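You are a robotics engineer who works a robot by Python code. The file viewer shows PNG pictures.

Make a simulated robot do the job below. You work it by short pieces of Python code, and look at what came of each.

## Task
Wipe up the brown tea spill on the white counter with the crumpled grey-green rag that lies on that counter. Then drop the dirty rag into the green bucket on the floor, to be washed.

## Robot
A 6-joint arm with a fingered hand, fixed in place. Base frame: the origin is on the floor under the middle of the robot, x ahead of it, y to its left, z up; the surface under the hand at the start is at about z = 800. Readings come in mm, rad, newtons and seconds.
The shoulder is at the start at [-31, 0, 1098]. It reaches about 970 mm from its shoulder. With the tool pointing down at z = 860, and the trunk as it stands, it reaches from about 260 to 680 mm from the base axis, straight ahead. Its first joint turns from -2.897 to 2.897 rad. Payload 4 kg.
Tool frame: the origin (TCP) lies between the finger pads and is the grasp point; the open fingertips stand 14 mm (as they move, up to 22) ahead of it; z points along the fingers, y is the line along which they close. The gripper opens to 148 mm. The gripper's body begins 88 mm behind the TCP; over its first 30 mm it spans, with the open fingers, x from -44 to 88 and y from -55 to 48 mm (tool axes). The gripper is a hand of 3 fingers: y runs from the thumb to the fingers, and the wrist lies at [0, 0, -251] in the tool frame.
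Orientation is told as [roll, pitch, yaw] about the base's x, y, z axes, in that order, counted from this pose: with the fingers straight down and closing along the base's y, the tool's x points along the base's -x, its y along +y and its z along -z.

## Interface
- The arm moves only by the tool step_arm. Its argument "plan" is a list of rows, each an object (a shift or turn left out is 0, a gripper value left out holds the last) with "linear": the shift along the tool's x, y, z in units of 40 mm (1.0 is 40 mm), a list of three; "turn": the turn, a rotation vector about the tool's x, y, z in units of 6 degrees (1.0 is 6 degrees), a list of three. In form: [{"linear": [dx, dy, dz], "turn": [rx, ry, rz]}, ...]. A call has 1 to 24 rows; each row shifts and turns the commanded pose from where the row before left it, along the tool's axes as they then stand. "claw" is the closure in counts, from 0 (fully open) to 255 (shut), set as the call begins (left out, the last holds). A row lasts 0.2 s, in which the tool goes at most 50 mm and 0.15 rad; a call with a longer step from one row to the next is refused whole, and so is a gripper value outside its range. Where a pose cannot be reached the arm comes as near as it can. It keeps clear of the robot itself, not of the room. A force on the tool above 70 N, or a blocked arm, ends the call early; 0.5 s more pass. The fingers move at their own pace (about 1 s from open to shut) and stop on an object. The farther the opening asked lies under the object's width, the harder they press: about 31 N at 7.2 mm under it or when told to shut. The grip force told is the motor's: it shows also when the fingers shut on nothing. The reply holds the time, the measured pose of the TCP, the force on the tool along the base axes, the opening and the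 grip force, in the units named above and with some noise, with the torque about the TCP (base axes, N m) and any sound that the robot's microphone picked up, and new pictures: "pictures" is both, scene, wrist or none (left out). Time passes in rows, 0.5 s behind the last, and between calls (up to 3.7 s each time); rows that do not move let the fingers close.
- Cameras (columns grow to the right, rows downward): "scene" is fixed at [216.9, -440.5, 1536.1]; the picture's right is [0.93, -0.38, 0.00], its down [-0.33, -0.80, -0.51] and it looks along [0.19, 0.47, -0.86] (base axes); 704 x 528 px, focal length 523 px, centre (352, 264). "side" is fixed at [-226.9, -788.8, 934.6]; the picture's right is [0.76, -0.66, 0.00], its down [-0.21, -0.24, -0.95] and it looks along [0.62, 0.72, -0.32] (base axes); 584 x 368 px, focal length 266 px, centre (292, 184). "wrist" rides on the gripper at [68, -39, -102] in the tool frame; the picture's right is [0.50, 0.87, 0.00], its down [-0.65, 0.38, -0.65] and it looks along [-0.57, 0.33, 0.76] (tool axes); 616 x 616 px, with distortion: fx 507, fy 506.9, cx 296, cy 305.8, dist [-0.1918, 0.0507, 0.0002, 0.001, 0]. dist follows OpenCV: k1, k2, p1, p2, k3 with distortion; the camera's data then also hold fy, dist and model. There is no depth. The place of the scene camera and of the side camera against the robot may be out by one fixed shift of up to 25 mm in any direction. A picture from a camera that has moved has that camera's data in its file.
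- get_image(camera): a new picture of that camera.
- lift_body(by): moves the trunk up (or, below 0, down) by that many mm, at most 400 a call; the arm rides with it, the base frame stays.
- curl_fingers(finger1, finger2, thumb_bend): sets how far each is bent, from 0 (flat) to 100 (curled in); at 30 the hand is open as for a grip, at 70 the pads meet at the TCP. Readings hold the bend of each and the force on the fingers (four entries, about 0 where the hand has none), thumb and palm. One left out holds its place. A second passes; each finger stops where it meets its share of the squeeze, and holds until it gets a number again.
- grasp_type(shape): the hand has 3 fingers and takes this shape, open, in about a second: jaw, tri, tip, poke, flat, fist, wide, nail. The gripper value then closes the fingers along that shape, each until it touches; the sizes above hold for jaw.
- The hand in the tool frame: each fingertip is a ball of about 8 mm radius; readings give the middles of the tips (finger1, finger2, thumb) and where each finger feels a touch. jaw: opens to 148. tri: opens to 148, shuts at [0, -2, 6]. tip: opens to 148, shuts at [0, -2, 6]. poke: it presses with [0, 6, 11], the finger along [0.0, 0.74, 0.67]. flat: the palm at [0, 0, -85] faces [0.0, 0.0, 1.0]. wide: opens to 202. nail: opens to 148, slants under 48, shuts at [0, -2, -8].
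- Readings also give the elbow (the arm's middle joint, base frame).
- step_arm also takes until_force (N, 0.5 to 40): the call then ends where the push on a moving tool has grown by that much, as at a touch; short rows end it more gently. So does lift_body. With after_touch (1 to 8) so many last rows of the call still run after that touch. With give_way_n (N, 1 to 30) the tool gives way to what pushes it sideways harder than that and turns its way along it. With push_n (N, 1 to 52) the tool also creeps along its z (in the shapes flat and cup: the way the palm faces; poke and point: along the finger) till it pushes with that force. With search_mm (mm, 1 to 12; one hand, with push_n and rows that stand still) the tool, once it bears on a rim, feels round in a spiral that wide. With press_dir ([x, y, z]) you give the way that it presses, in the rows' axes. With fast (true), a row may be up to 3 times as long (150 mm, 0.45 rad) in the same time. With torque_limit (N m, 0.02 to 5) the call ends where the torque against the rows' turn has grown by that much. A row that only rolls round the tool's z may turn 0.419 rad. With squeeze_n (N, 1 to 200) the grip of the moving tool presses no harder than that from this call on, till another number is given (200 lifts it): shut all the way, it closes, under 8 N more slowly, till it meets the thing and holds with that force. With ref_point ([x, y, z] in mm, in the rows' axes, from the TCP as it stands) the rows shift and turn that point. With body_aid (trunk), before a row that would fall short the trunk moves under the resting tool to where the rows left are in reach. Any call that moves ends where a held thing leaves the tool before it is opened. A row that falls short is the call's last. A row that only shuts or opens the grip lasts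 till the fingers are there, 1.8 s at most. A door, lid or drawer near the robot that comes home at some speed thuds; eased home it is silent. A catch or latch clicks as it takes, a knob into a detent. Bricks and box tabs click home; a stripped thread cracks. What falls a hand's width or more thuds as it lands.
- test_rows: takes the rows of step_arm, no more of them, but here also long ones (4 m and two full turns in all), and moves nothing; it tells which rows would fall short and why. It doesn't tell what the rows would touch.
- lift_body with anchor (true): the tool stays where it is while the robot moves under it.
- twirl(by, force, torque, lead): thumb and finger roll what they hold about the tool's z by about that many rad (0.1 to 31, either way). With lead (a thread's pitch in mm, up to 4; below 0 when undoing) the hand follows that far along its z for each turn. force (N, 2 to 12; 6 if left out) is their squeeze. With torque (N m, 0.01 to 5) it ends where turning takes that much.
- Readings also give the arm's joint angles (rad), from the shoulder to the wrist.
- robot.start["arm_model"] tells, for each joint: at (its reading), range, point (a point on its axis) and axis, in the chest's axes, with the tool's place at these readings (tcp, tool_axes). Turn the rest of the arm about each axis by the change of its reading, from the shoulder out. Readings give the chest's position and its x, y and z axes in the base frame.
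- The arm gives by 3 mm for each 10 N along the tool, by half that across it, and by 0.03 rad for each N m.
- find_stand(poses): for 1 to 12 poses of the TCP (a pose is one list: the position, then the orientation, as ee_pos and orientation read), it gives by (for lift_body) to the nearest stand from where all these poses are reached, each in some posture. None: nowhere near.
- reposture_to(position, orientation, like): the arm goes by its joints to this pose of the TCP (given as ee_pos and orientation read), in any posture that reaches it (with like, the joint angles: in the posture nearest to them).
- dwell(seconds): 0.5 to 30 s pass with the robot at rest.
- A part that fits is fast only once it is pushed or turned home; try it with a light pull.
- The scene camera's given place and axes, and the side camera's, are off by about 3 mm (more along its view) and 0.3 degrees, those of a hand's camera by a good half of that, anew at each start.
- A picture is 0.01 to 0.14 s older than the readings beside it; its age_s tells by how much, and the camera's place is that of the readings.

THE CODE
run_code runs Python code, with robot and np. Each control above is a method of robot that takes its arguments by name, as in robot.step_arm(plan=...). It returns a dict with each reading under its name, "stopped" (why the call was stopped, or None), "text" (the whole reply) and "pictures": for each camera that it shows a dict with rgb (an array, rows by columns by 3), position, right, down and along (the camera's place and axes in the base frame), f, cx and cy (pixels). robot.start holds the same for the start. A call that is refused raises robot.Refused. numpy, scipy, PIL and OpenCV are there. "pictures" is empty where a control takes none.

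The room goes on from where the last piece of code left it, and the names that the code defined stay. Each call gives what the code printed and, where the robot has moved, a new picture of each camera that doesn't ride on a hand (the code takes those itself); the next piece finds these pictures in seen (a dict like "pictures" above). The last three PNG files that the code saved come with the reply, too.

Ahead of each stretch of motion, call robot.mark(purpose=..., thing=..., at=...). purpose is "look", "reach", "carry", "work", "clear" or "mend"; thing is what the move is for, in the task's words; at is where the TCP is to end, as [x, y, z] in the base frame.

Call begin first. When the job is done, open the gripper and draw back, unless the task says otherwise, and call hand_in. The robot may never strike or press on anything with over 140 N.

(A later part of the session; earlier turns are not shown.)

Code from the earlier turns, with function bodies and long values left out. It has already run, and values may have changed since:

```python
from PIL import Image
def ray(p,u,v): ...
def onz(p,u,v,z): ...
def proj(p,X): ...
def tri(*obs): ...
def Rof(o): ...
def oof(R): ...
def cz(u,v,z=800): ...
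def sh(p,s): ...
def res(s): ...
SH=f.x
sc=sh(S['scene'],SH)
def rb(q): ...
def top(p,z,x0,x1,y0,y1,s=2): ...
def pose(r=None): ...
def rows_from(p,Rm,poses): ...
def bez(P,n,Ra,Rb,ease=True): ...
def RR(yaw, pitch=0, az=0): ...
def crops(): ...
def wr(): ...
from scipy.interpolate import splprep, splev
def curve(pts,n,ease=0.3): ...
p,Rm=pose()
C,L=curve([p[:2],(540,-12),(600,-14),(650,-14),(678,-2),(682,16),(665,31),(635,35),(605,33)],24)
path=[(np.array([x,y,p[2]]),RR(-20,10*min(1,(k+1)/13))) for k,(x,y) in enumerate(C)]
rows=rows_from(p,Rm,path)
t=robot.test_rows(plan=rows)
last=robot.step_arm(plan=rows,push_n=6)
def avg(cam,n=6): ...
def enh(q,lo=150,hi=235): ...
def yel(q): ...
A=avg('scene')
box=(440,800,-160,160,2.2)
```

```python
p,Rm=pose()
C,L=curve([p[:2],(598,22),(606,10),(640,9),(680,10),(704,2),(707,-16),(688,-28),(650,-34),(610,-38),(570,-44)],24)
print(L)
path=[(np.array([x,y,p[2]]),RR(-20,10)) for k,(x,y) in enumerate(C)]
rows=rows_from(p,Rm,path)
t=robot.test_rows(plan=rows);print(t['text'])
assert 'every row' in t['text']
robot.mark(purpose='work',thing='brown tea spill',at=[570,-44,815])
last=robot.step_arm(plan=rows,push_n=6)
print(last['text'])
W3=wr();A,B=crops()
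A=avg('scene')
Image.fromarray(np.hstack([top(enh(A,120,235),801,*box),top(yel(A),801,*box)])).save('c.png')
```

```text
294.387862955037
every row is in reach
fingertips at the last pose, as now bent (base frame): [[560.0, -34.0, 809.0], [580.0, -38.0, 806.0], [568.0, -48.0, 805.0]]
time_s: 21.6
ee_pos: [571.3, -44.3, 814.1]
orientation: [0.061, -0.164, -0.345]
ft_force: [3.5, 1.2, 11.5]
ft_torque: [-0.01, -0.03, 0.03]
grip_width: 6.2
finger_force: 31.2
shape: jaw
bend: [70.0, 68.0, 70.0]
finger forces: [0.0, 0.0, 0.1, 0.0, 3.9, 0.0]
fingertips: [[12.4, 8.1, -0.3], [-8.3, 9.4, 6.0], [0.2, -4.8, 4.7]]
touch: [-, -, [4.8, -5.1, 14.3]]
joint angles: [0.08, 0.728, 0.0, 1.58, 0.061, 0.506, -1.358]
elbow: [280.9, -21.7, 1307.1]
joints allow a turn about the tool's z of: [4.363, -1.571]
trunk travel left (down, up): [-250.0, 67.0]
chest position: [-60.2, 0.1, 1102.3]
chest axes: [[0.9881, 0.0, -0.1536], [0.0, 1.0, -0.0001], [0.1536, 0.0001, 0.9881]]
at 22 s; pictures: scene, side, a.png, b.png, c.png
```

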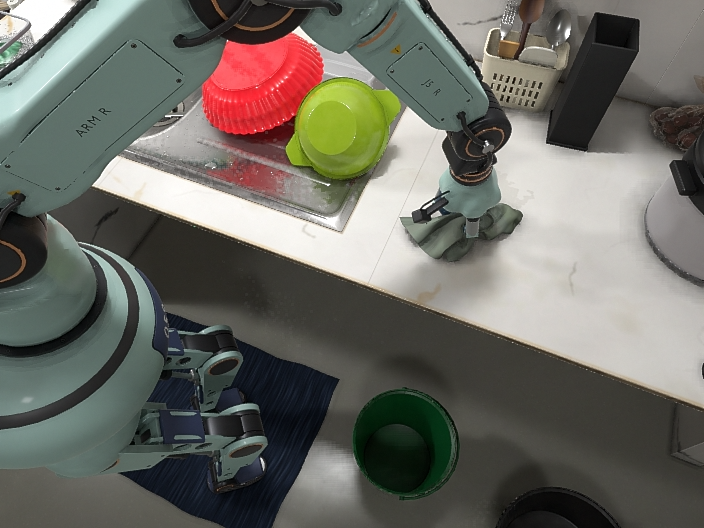

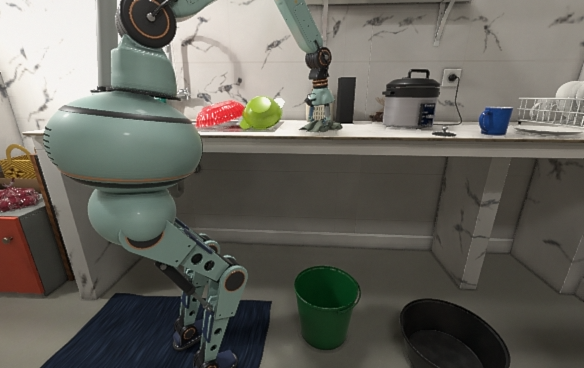

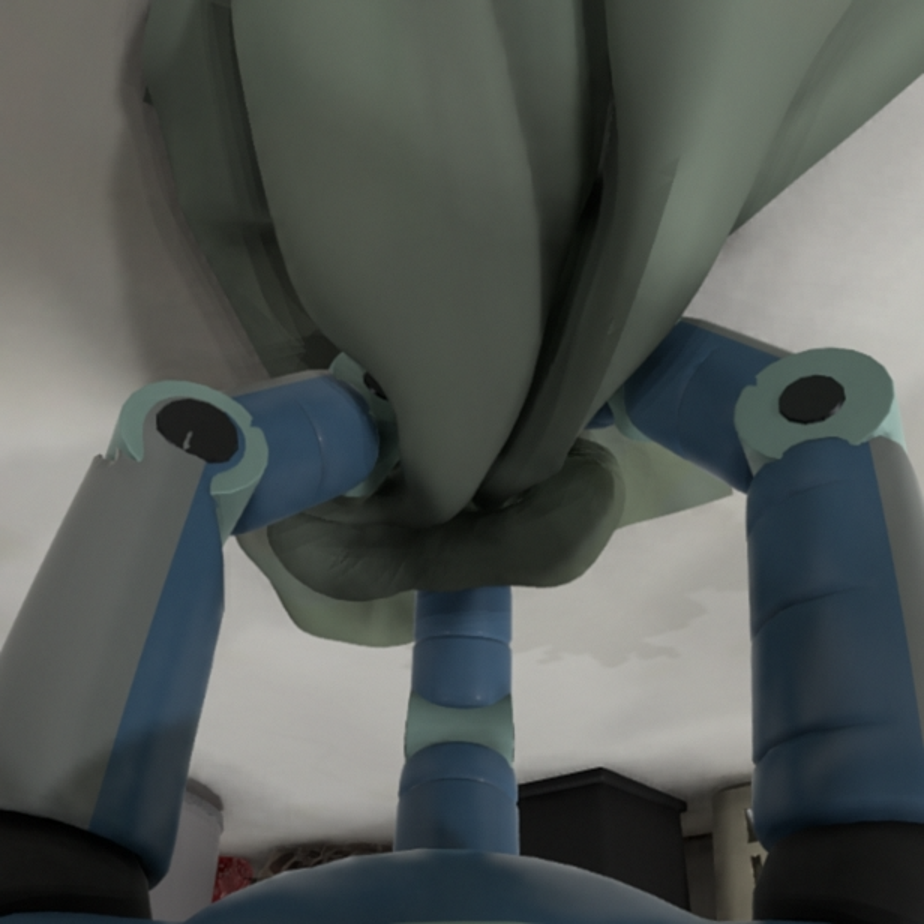

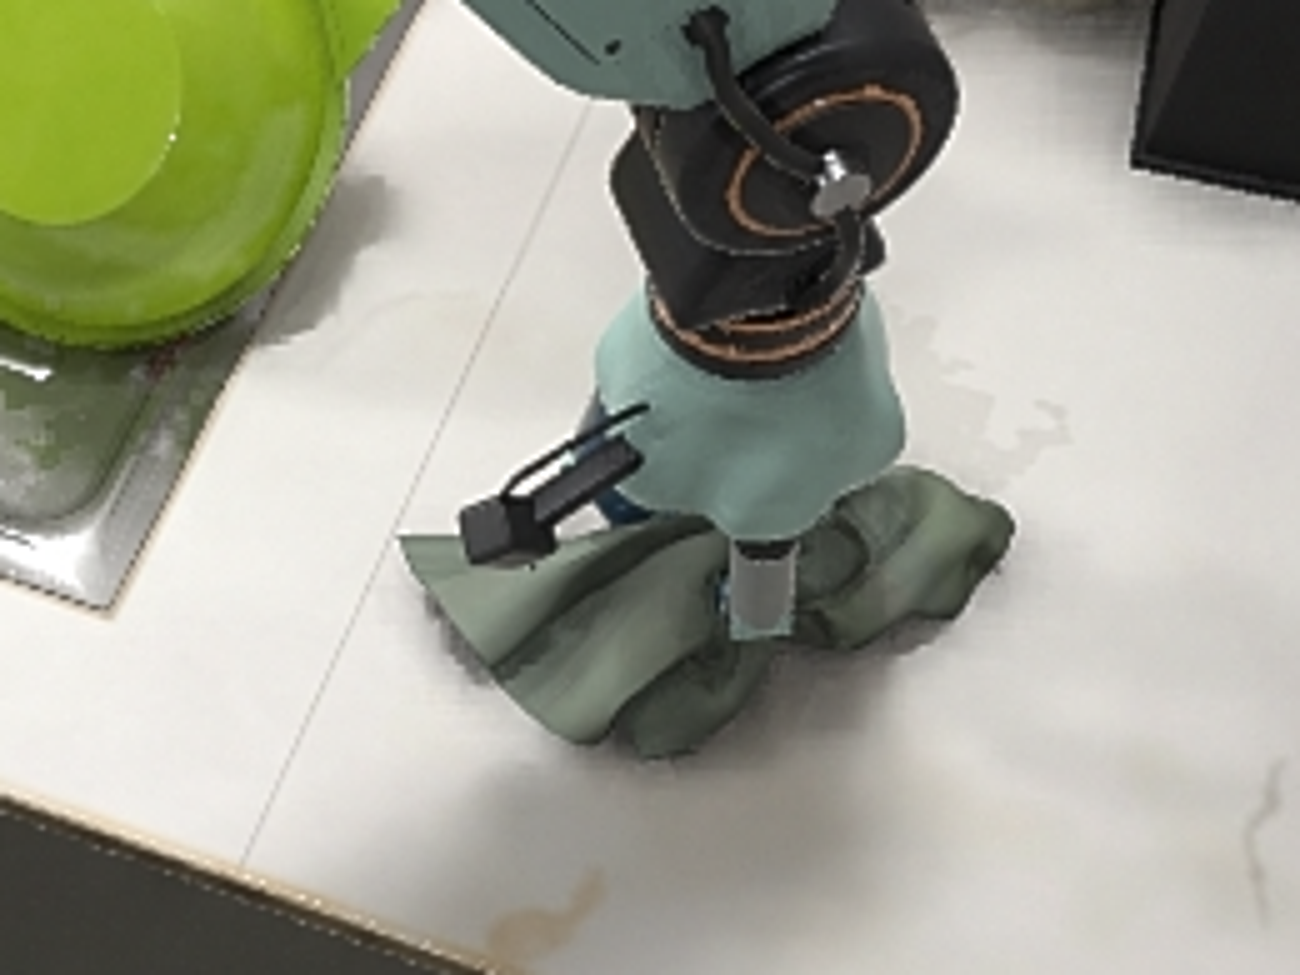

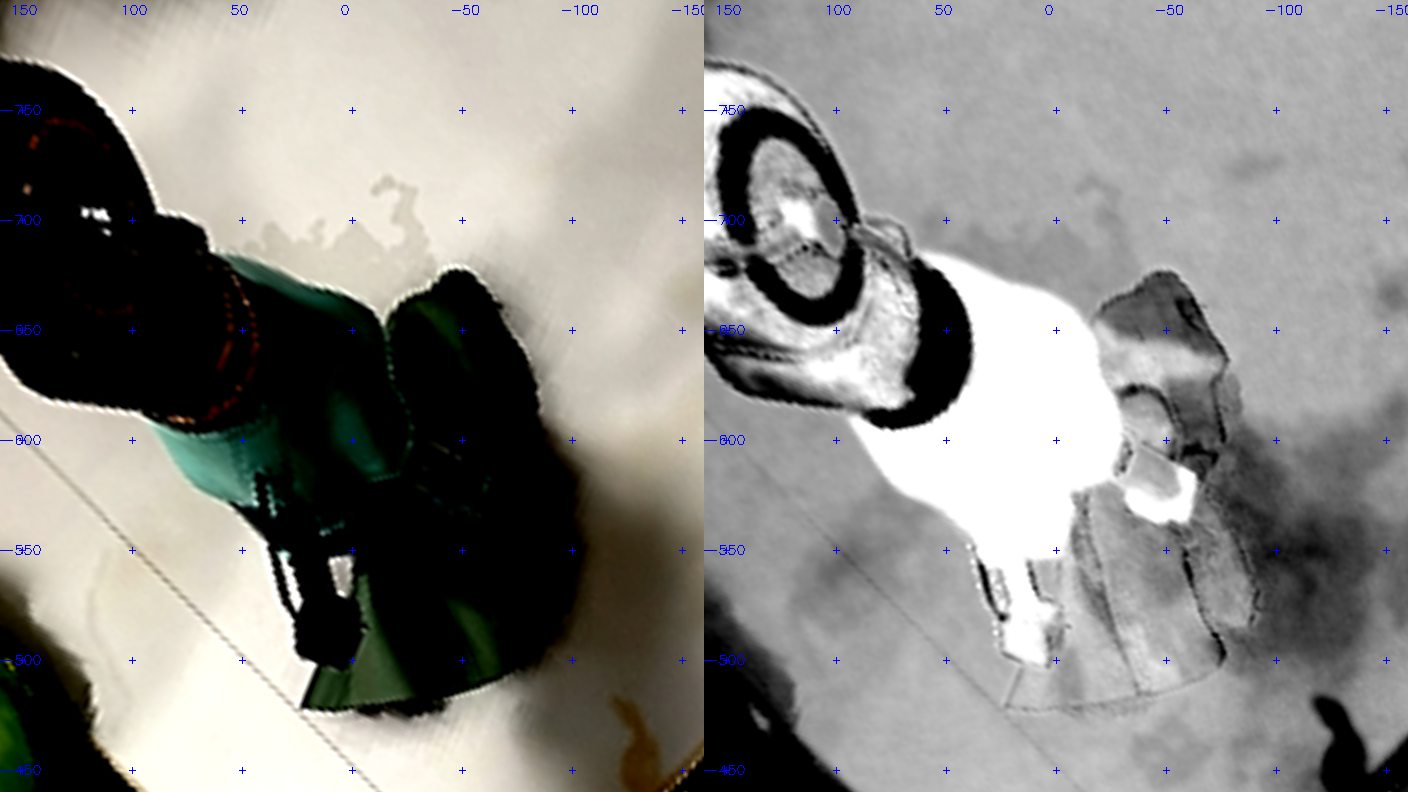

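```python
Wv=avg('wrist')
def samp(q,X,r=1):
    u,v=np.round(proj(q,X)).astype(int);return q['rgb'][v-r:v+r+1,u-r:u+r+1].reshape(-1,3).astype(float).mean(0)
for X in [(645,9,801),(680,5,801),(680,-15,801),(686,20,801),(695,-25,801),(715,15,801),(730,-10,801),(700,-45,801),(720,40,801)]:
    print(X,samp(sc,X),samp(A,X),samp(Wv,X,2))
Image.fromarray(top(enh(Wv,130,200),801,*box)).save('a.png')
Image.fromarray(enh(Wv,120,200)['rgb']).resize((1232,1232),Image.BICUBIC).save('b.png')
A2=A
```

```text
(645, 9, 801) [185.9 171.  136. ] [ 95.7 112.4 105.1] [186.5 185.1 178.2]
(680, 5, 801) [184.8 173.  144.8] [220.4 217.1 209.6] [185.8 184.6 177.1]
(680, -15, 801) [230.6 227.4 221.9] [218.6 216.1 208.7] [ 60.7  82.2 102.2]
(686, 20, 801) [210.  203.9 190. ] [218.8 215.7 208.3] [188.1 186.7 179.8]
(695, -25, 801) [228.8 226.2 220.3] [220.7 217.1 210.4] [48.9 63.8 77. ]
(715, 15, 801) [228.6 225.8 219.8] [228.4 225.9 219.4] [193.6 192.5 186.8]
(730, -10, 801) [226.1 223.8 218.2] [226.8 224.2 218.4] [52.8 73.9 92.4]
(700, -45, 801) [229. 226. 221.] [229.4 226.9 221.1] [191.6 190.8 185.3]
(720, 40, 801) [226.4 223.4 217.8] [226.6 223.6 217.4] [193.7 192.5 186.7]
at 22 s; pictures: a.png, b.png
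```

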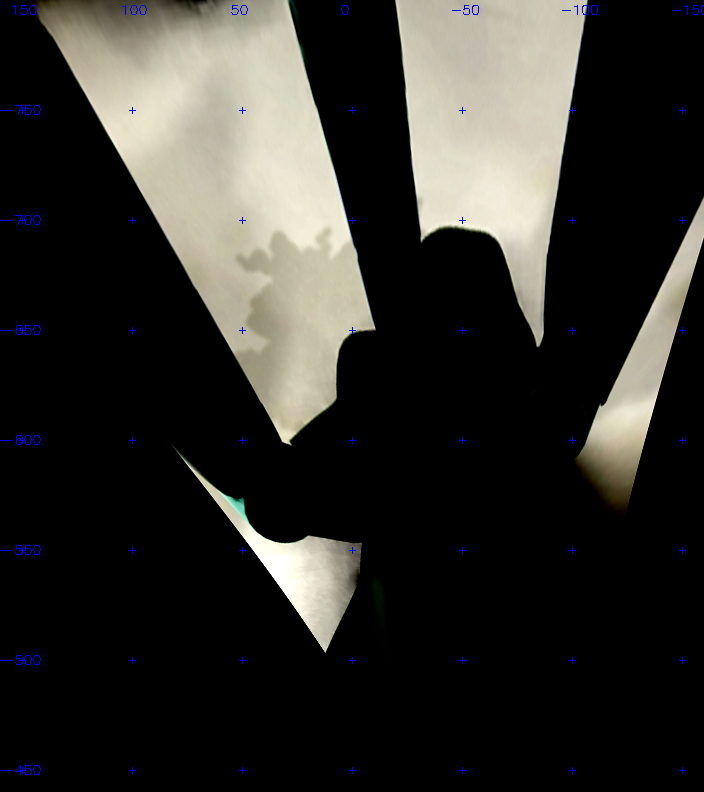

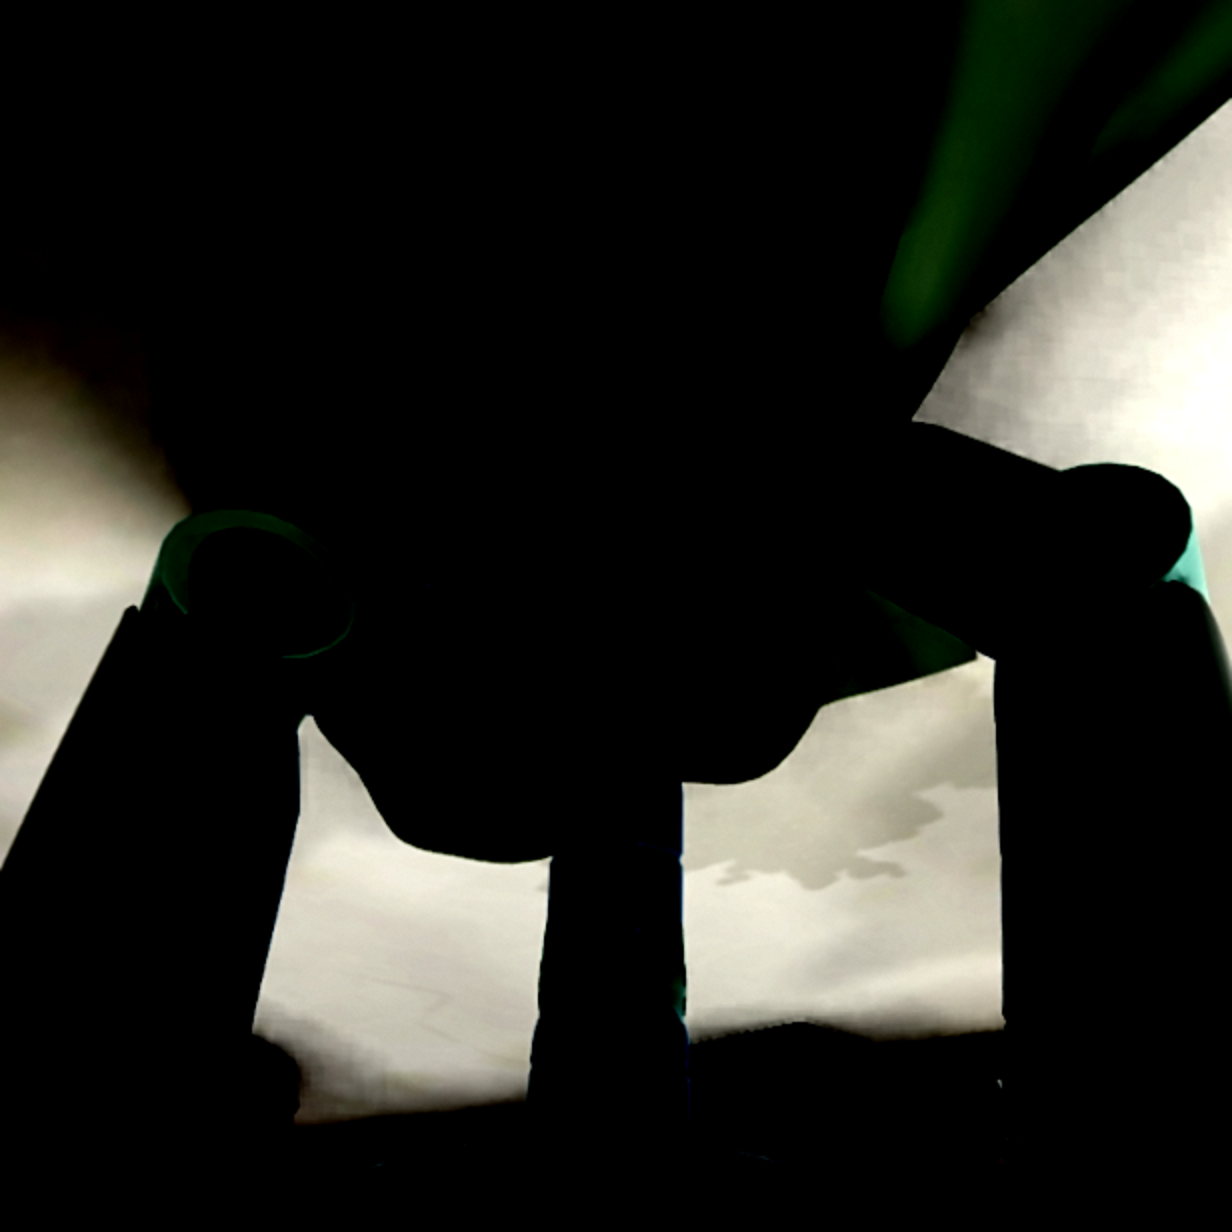

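```python
p,Rm=pose()
C,L=curve([p[:2],(610,-36),(655,-32),(692,-27),(708,-12),(697,14),(684,38),(655,47),(618,49),(590,38),(572,18)],24)
print(L)
path=[(np.array([x,y,p[2]+min(1,(k+1)/3)*0.7]),RR(-20,10)) for k,(x,y) in enumerate(C)]
rows=rows_from(p,Rm,path)
t=robot.test_rows(plan=rows);print(t['text'])
assert 'every row' in t['text']
robot.mark(purpose='work',thing='brown tea spill',at=[572,18,815])
last=robot.step_arm(plan=rows,push_n=6)
print(last['text'])
W3=wr();A,B=crops()
A=avg('scene');A3=A
Image.fromarray(np.hstack([top(enh(A,120,235),801,*box),top(yel(A),801,*box)])).save('c.png')
for X in [(680,5,801),(680,-15,801),(686,20,801),(695,-25,801),(715,15,801),(730,-10,801),(700,-45,801),(720,40,801)]:
    print(X,samp(sc,X),samp(A2,X),samp(A,X))
```

```text
326.93047606869084
every row is in reach
fingertips at the last pose, as now bent (base frame): [[561.0, 30.0, 810.0], [581.0, 24.0, 806.0], [569.0, 14.0, 805.0]]
time_s: 26.8
ee_pos: [570.1, 19.9, 817.1]
orientation: [0.066, -0.16, -0.356]
ft_force: [2.5, 1.7, 11.5]
ft_torque: [0.03, -0.04, 0.0]
grip_width: 2.9
finger_force: 31.2
shape: jaw
bend: [69.0, 67.0, 70.0]
finger forces: [0.0, 0.1, 0.1, 0.0, 0.5, 0.1]
fingertips: [[12.6, 8.2, 0.7], [-8.2, 10.0, 7.0], [-0.4, -2.7, 6.4]]
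touch: [-, -, [4.6, -4.1, 15.2]]
joint angles: [-0.033, 0.724, 0.0, 1.585, -0.007, 0.504, -1.182]
elbow: [282.0, 11.4, 1306.0]
joints allow a turn about the tool's z of: [4.189, -1.745]
trunk travel left (down, up): [-250.0, 67.0]
chest position: [-60.3, 0.1, 1102.3]
chest axes: [[0.9882, 0.0, -0.1535], [0.0, 1.0, -0.0001], [0.1535, 0.0001, 0.9882]]
(680, 5, 801) [184.8 173.  144.8] [220.4 217.1 209.6] [155.8 156.2 147.7]
(680, -15, 801) [230.6 227.4 221.9] [218.6 216.1 208.7] [202.5 200.4 193.6]
(686, 20, 801) [210.  203.9 190. ] [218.8 215.7 208.3] [218.7 215.9 209. ]
(695, -25, 801) [228.8 226.2 220.3] [220.7 217.1 210.4] [211.  207.6 201.5]
(715, 15, 801) [228.6 225.8 219.8] [228.4 225.9 219.4] [228.6 225.7 219.5]
(730, -10, 801) [226.1 223.8 218.2] [226.8 224.2 218.4] [226.6 224.1 218.3]
(700, -45, 801) [229. 226. 221.] [229.4 226.9 221.1] [214.9 212.1 206.8]
(720, 40, 801) [226.4 223.4 217.8] [226.6 223.6 217.4] [227.3 224.5 218.1]
at 27 s; pictures: scene, side, a.png, b.png, c.png
```

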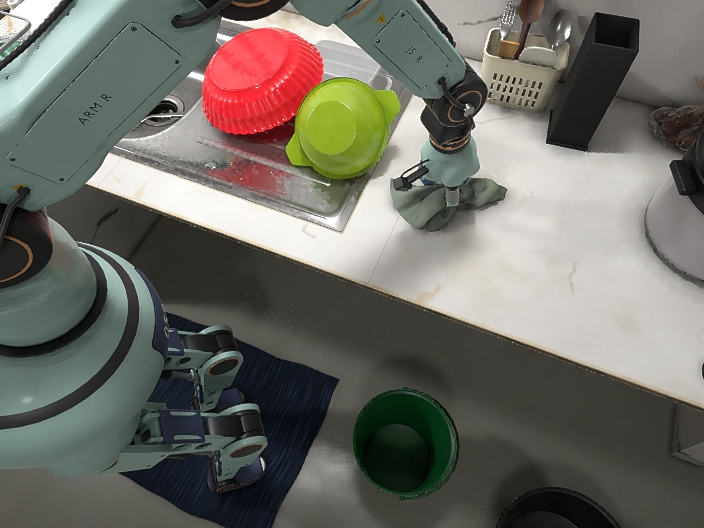

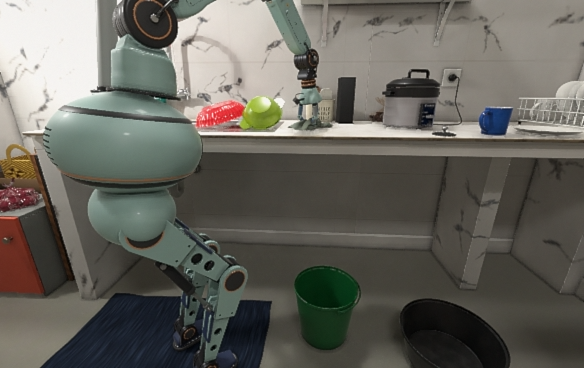

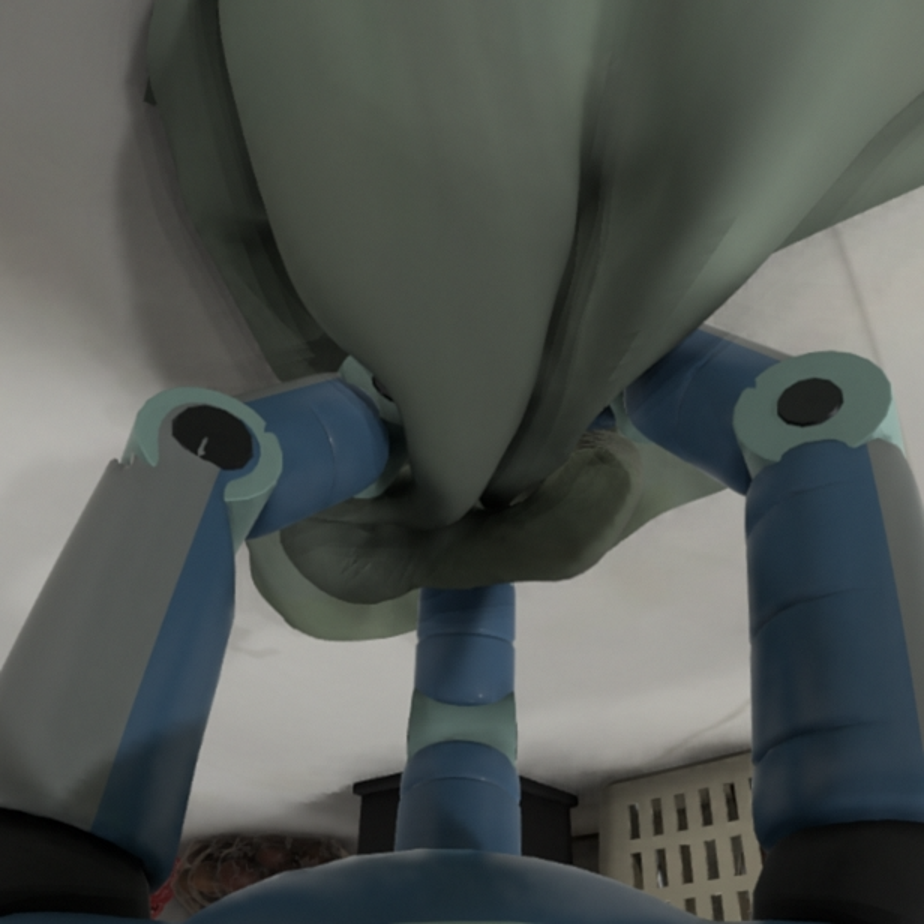

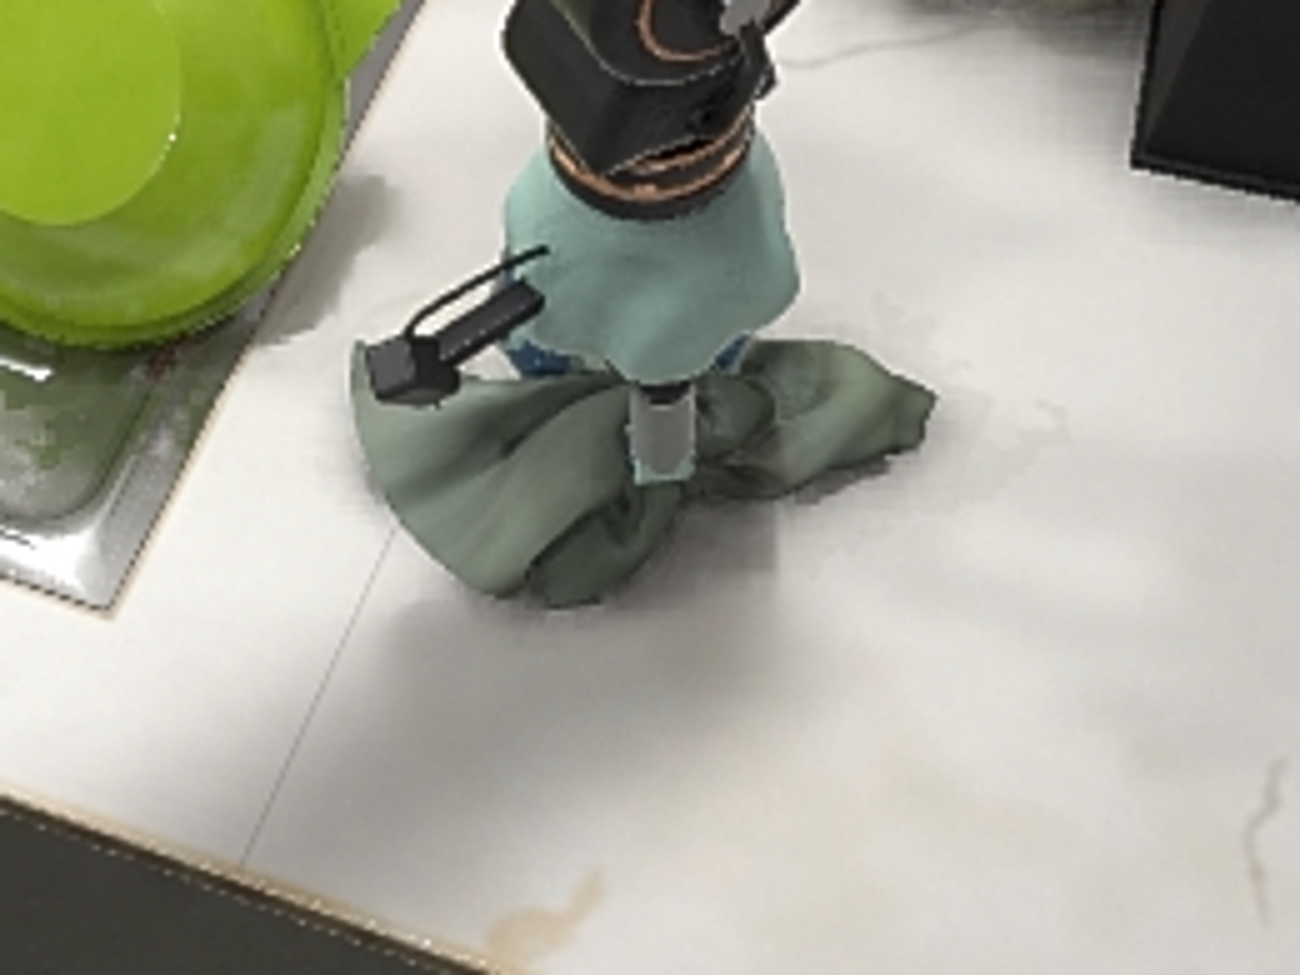

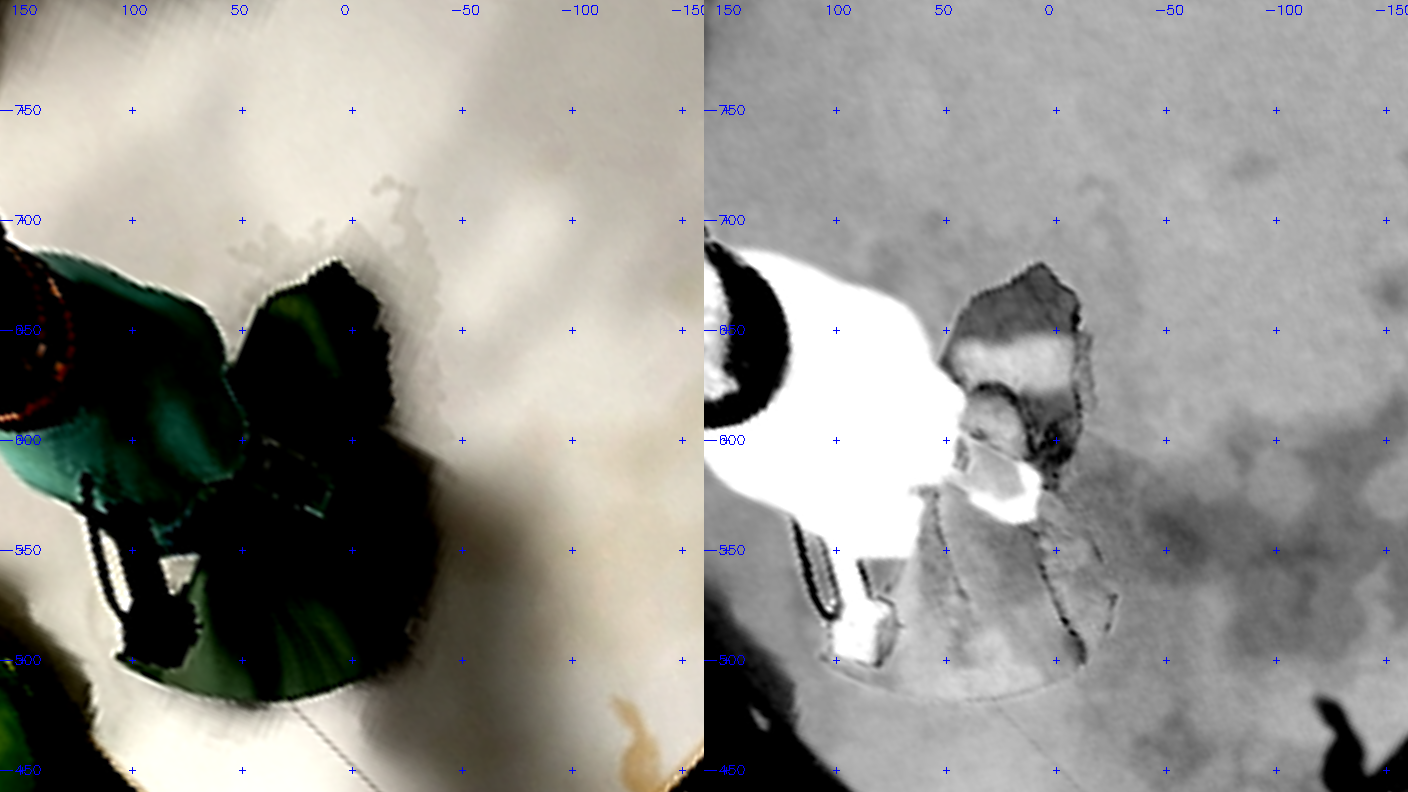

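```python
p,Rm=pose()
robot.mark(purpose='carry',thing='dirty rag',at=[425,-221,360])
path=bez([p,[566,16,890],[540,-10,945],[480,-75,950]],10,Rm,RR(-20,10,15))
rows=rows_from(p,Rm,path)
last=robot.step_arm(plan=rows)
print(last['text'])
W3=wr();A,B=crops()
A=avg('scene');A4=A
Image.fromarray(np.hstack([top(enh(A,120,235),801,*box),top(yel(A),801,*box)])).save('a.png')
Image.fromarray(B['rgb']).crop((240,40,380,160)).resize((1120,960),Image.BICUBIC).save('c.png')
```

```text
time_s: 29.3
ee_pos: [480.9, -74.3, 945.9]
orientation: [0.09, -0.14, -0.362]
ft_force: [0.4, 0.0, 0.2]
ft_torque: [0.0, -0.02, 0.0]
grip_width: 0.1
finger_force: 13.8
shape: jaw
bend: [68.0, 67.0, 70.0]
finger forces: [0.0, 0.1, 0.0, 0.1, 0.0, 0.0]
fingertips: [[12.7, 8.1, 1.2], [-8.4, 10.2, 8.2], [0.3, -3.1, 6.9]]
joint angles: [0.185, 0.332, 0.0, 1.88, 0.159, 0.628, -1.52]
elbow: [175.3, -27.5, 1409.3]
joints allow a turn about the tool's z of: [4.538, -1.396]
trunk travel left (down, up): [-250.0, 67.0]
chest position: [-60.2, -1.6, 1102.3]
chest axes: [[0.988, 0.0, -0.1542], [0.0, 1.0, 0.0], [0.1542, 0.0, 0.988]]
at 30 s; pictures: scene, side, b.png, a.png, c.png
```

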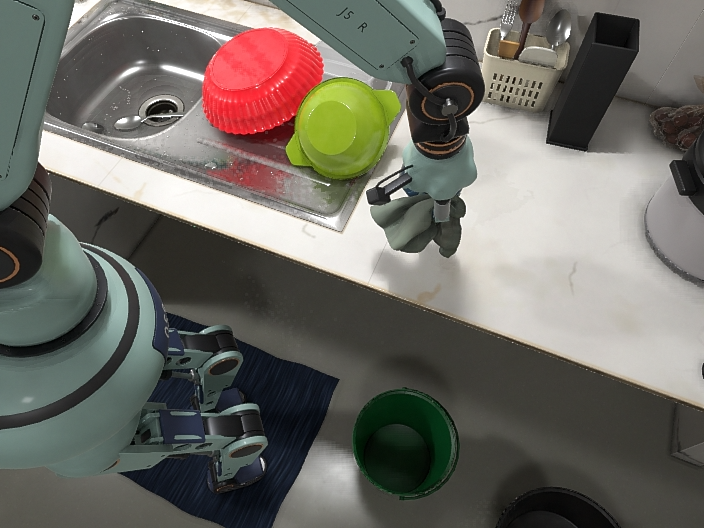

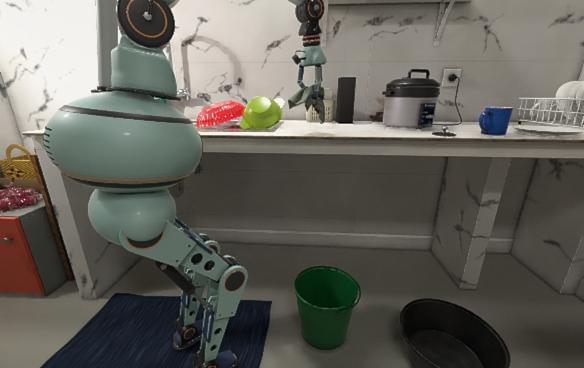

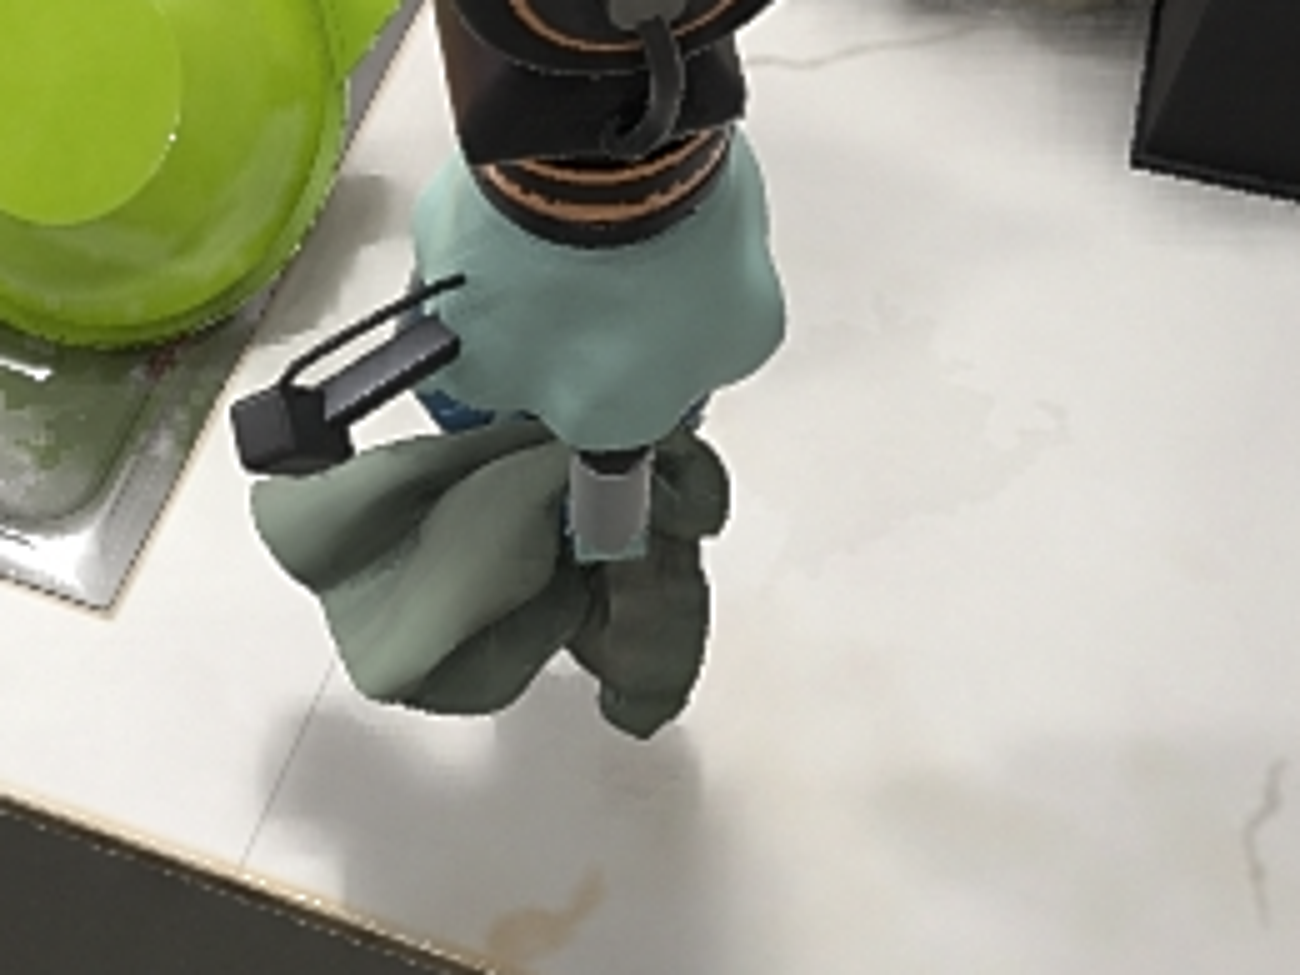

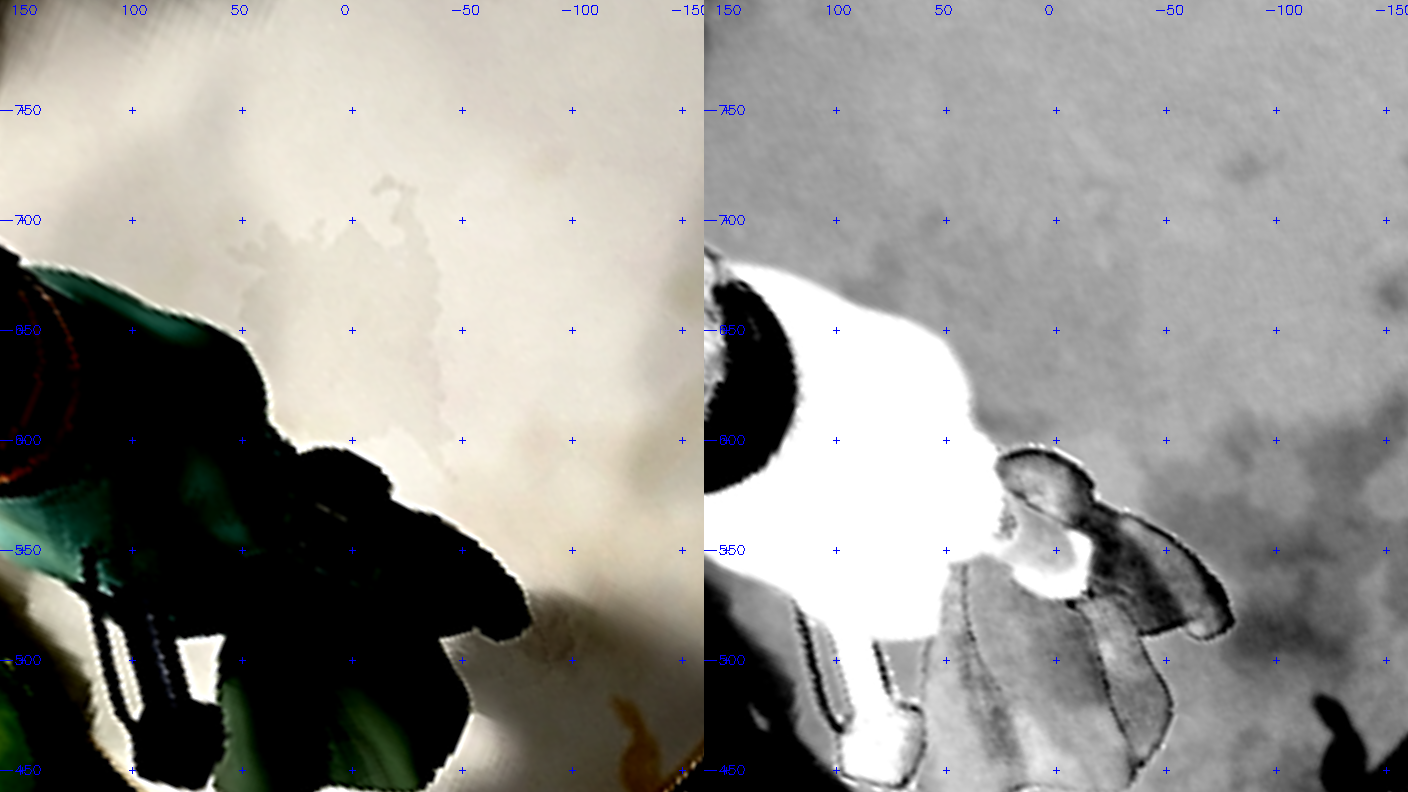

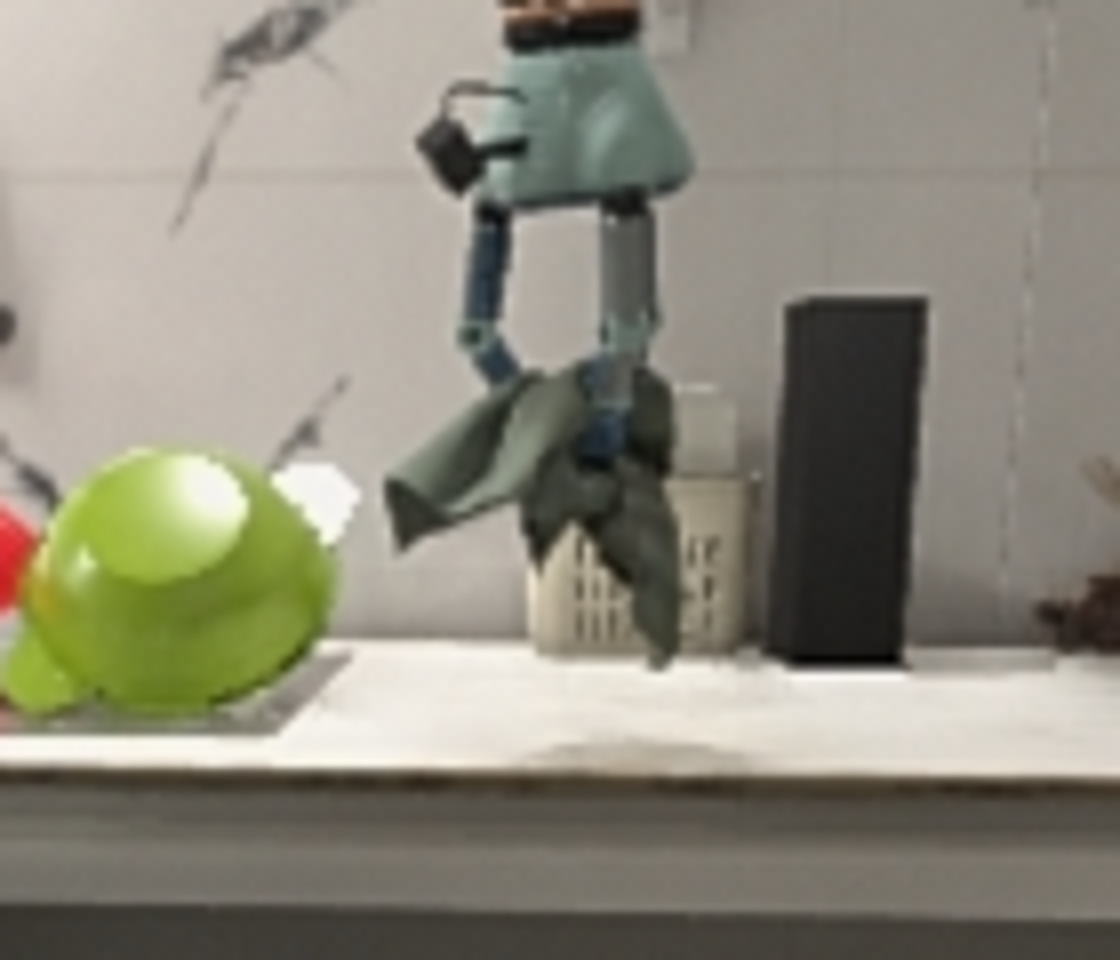

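```python
p,Rm=pose()
def dedge(X): return -0.698*(X[0]-304.6)-0.716*(X[1]+5.5)
Rf=RR(-30,15,45)
GOAL=np.array([434,-223,385.])
path=bez([p,[420,-190,960],[340,-330,1020],[340,-330,700],[425,-232,500],GOAL],24,Rm,Rf)
sho=np.array([-31,0,1098.])
for q,Q in path:
    w=q-251*Q[:,2]
    v=w-sho;D=np.linalg.norm(v);a=(376**2-347.6**2+D*D)/(2*D);h=np.sqrt(max(0,376**2-a*a))
    u=v/D;n=np.array([0,0,1.])-u*u[2];n/=np.linalg.norm(n);e=sho+a*u+h*n
    print(q,'d',round(dedge(q)),'wrist',w,round(dedge(w)),'elbow',e,round(dedge(e)),round(D))
rows=rows_from(p,Rm,path)
print(max(np.linalg.norm(r['linear'])*40 for r in rows))
t=robot.test_rows(plan=rows);print(t['text'])
Image.fromarray(W3['rgb']).resize((924,924),Image.BICUBIC).save('a.png')
print('left tip of the spill in wrist picture',proj(W3,[619,51,801])*1.5,proj(W3,[645,9,801])*1.5)
```

```text
[474.6 -86.2 947.5] d -61 wrist [ 434.   -95.6 1195. ] -26 elbow [ 169.2  -41.2 1413.6] 120 485
[ 466.2 -102.1  949.8] d -44 wrist [ 425.4 -112.4 1197.3] -8 elbow [ 163.3  -47.9 1416.3] 129 480
[ 455.6 -121.7  952.5] d -22 wrist [ 414.8 -133.2 1199.9] 14 elbow [ 156.3  -56.  1419.2] 140 476
[ 443.1 -144.7  954.5] d 3 wrist [ 402.2 -157.5 1201.9] 41 elbow [ 149.1  -65.5 1421.5] 152 473
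[ 429.  -170.8  954.1] d 32 wrist [ 387.9 -185.1 1201.3] 70 elbow [ 142.7  -76.7 1422.5] 164 469
[ 413.7 -199.   948.1] d 62 wrist [ 372.5 -214.9 1195.2] 103 elbow [ 139.1  -90.6 1420.8] 176 467
[ 398.7 -226.9  933. ] d 93 wrist [ 357.3 -244.5 1180. ] 134 elbow [ 140.4 -108.  1414.8] 188 466
[ 386.3 -250.5  907.1] d 118 wrist [ 344.8 -270.  1153.9] 161 elbow [ 147.8 -128.5 1402.8] 198 466
[ 378.2 -267.3  872.9] d 136 wrist [ 336.4 -288.8 1119.5] 181 elbow [ 160.  -150.1 1385. ] 204 468
[ 374.1 -277.6  834.2] d 146 wrist [ 332.1 -301.  1080.5] 192 elbow [ 175.1 -170.9 1362. ] 209 472
[ 373.1 -282.7  793.3] d 151 wrist [ 330.8 -308.2 1039.4] 198 elbow [ 191.3 -189.4 1334.8] 211 479
[ 374.5 -284.   751.8] d 151 wrist [ 332.  -311.5  997.6] 200 elbow [ 207.6 -204.8 1304.1] 210 489
[ 377.8 -282.3  710.3] d 147 wrist [ 335.  -311.9  955.9] 198 elbow [ 223.1 -216.6 1270.9] 208 501
[ 382.5 -278.4  669.6] d 141 wrist [ 339.3 -310.   914.8] 194 elbow [ 237.2 -224.5 1235.9] 204 517
[ 388.3 -272.9  630. ] d 133 wrist [ 344.8 -306.5  874.9] 187 elbow [ 249.4 -228.7 1200. ] 198 534
[ 394.7 -266.2  592.1] d 124 wrist [ 350.9 -301.8  836.7] 180 elbow [ 259.4 -229.5 1164.1] 192 552
[ 401.5 -258.9  556.1] d 114 wrist [ 357.3 -296.3  800.3] 171 elbow [ 266.9 -227.3 1128.8] 185 572
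[ 408.4 -251.4  522.4] d 104 wrist [ 363.9 -290.4  766.3] 163 elbow [ 271.9 -222.8 1094.6] 178 592
[ 415.  -244.1  491.2] d 94 wrist [ 370.2 -284.7  734.8] 154 elbow [ 274.2 -216.6 1061.9] 172 611
[ 421.  -237.3  462.9] d 85 wrist [ 375.9 -279.4  706.2] 146 elbow [ 274.  -209.5 1031.1] 167 630
[ 426.1 -231.6  437.8] d 77 wrist [ 380.7 -275.   680.8] 140 elbow [ 271.4 -202.  1002.6] 164 647
[ 430.  -227.3  416.1] d 71 wrist [ 384.4 -271.7  658.9] 135 elbow [ 266.9 -194.8  976.9] 162 663
[ 432.6 -224.4  398.3] d 67 wrist [ 386.8 -269.7  640.9] 132 elbow [ 261.  -188.5  954.6] 161 675
[ 434. -223.  385.] d 65 wrist [ 388.1 -268.9  627.4] 130 elbow [ 255.  -183.5  937. ] 162 685
41.61229448893338
every row is in reach
fingertips at the last pose, as now bent (base frame): [[425.0, -208.0, 384.0], [445.0, -216.0, 379.0], [432.0, -223.0, 376.0]]
left tip of the spill in wrist picture [657.8 420.8] [554.6 447.3]
at 30 s; pictures: scene, side, a.png
```

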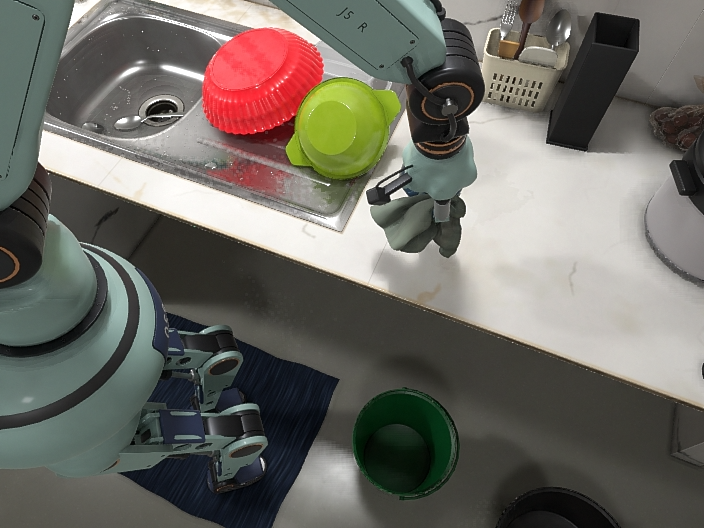

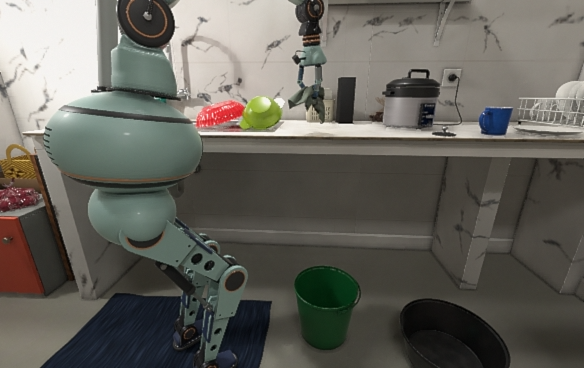

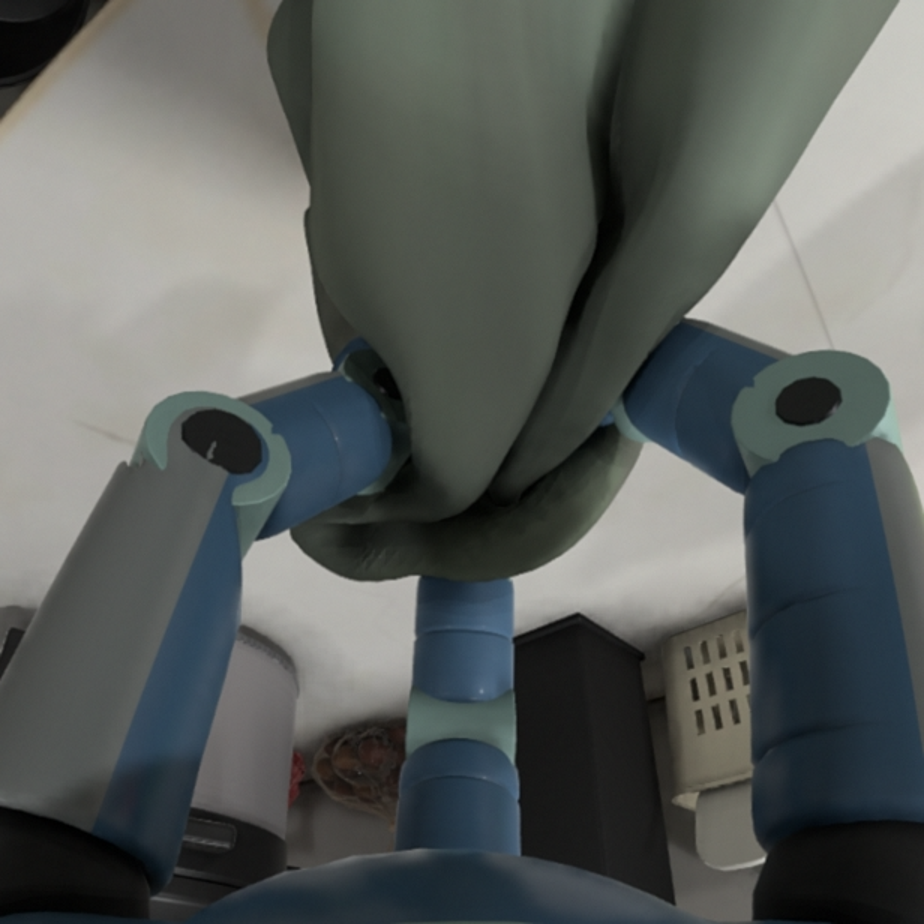

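```python
robot.mark(purpose='carry',thing='dirty rag',at=[434,-223,385])
last=robot.step_arm(plan=rows)
print(last['text'])
W3=wr()
A=avg('scene');B=avg('side');A5=A
Image.fromarray(np.hstack([top(enh(A,120,235),801,*box),top(yel(A),801,*box)])).save('b.png')
Image.fromarray(B['rgb'].astype('u1')).crop((240,130,420,368)).resize((900,1190),Image.BICUBIC).save('c.png')
```

```text
time_s: 35.6
ee_pos: [432.2, -222.7, 385.0]
orientation: [0.254, -0.059, -0.529]
ft_force: [-0.2, 0.7, -0.3]
ft_torque: [-0.01, 0.02, 0.01]
grip_width: 0.1
finger_force: 13.6
shape: jaw
bend: [68.0, 67.0, 70.0]
finger forces: [0.0, 0.0, 0.0, 0.0, 0.0, 0.1]
fingertips: [[12.3, 7.6, 1.1], [-8.4, 10.2, 8.2], [0.3, -3.1, 6.9]]
joint angles: [0.506, 1.78, 0.0, 0.869, 0.873, 0.433, -2.358]
elbow: [258.8, -173.1, 932.7]
joints allow a turn about the tool's z of: [5.411, -0.524]
trunk travel left (down, up): [-250.0, 67.0]
chest position: [-60.2, -1.6, 1102.3]
chest axes: [[0.988, 0.0, -0.1542], [0.0, 1.0, 0.0], [0.1542, 0.0, 0.988]]
at 36 s; pictures: scene, side, a.png, b.png, c.png
```

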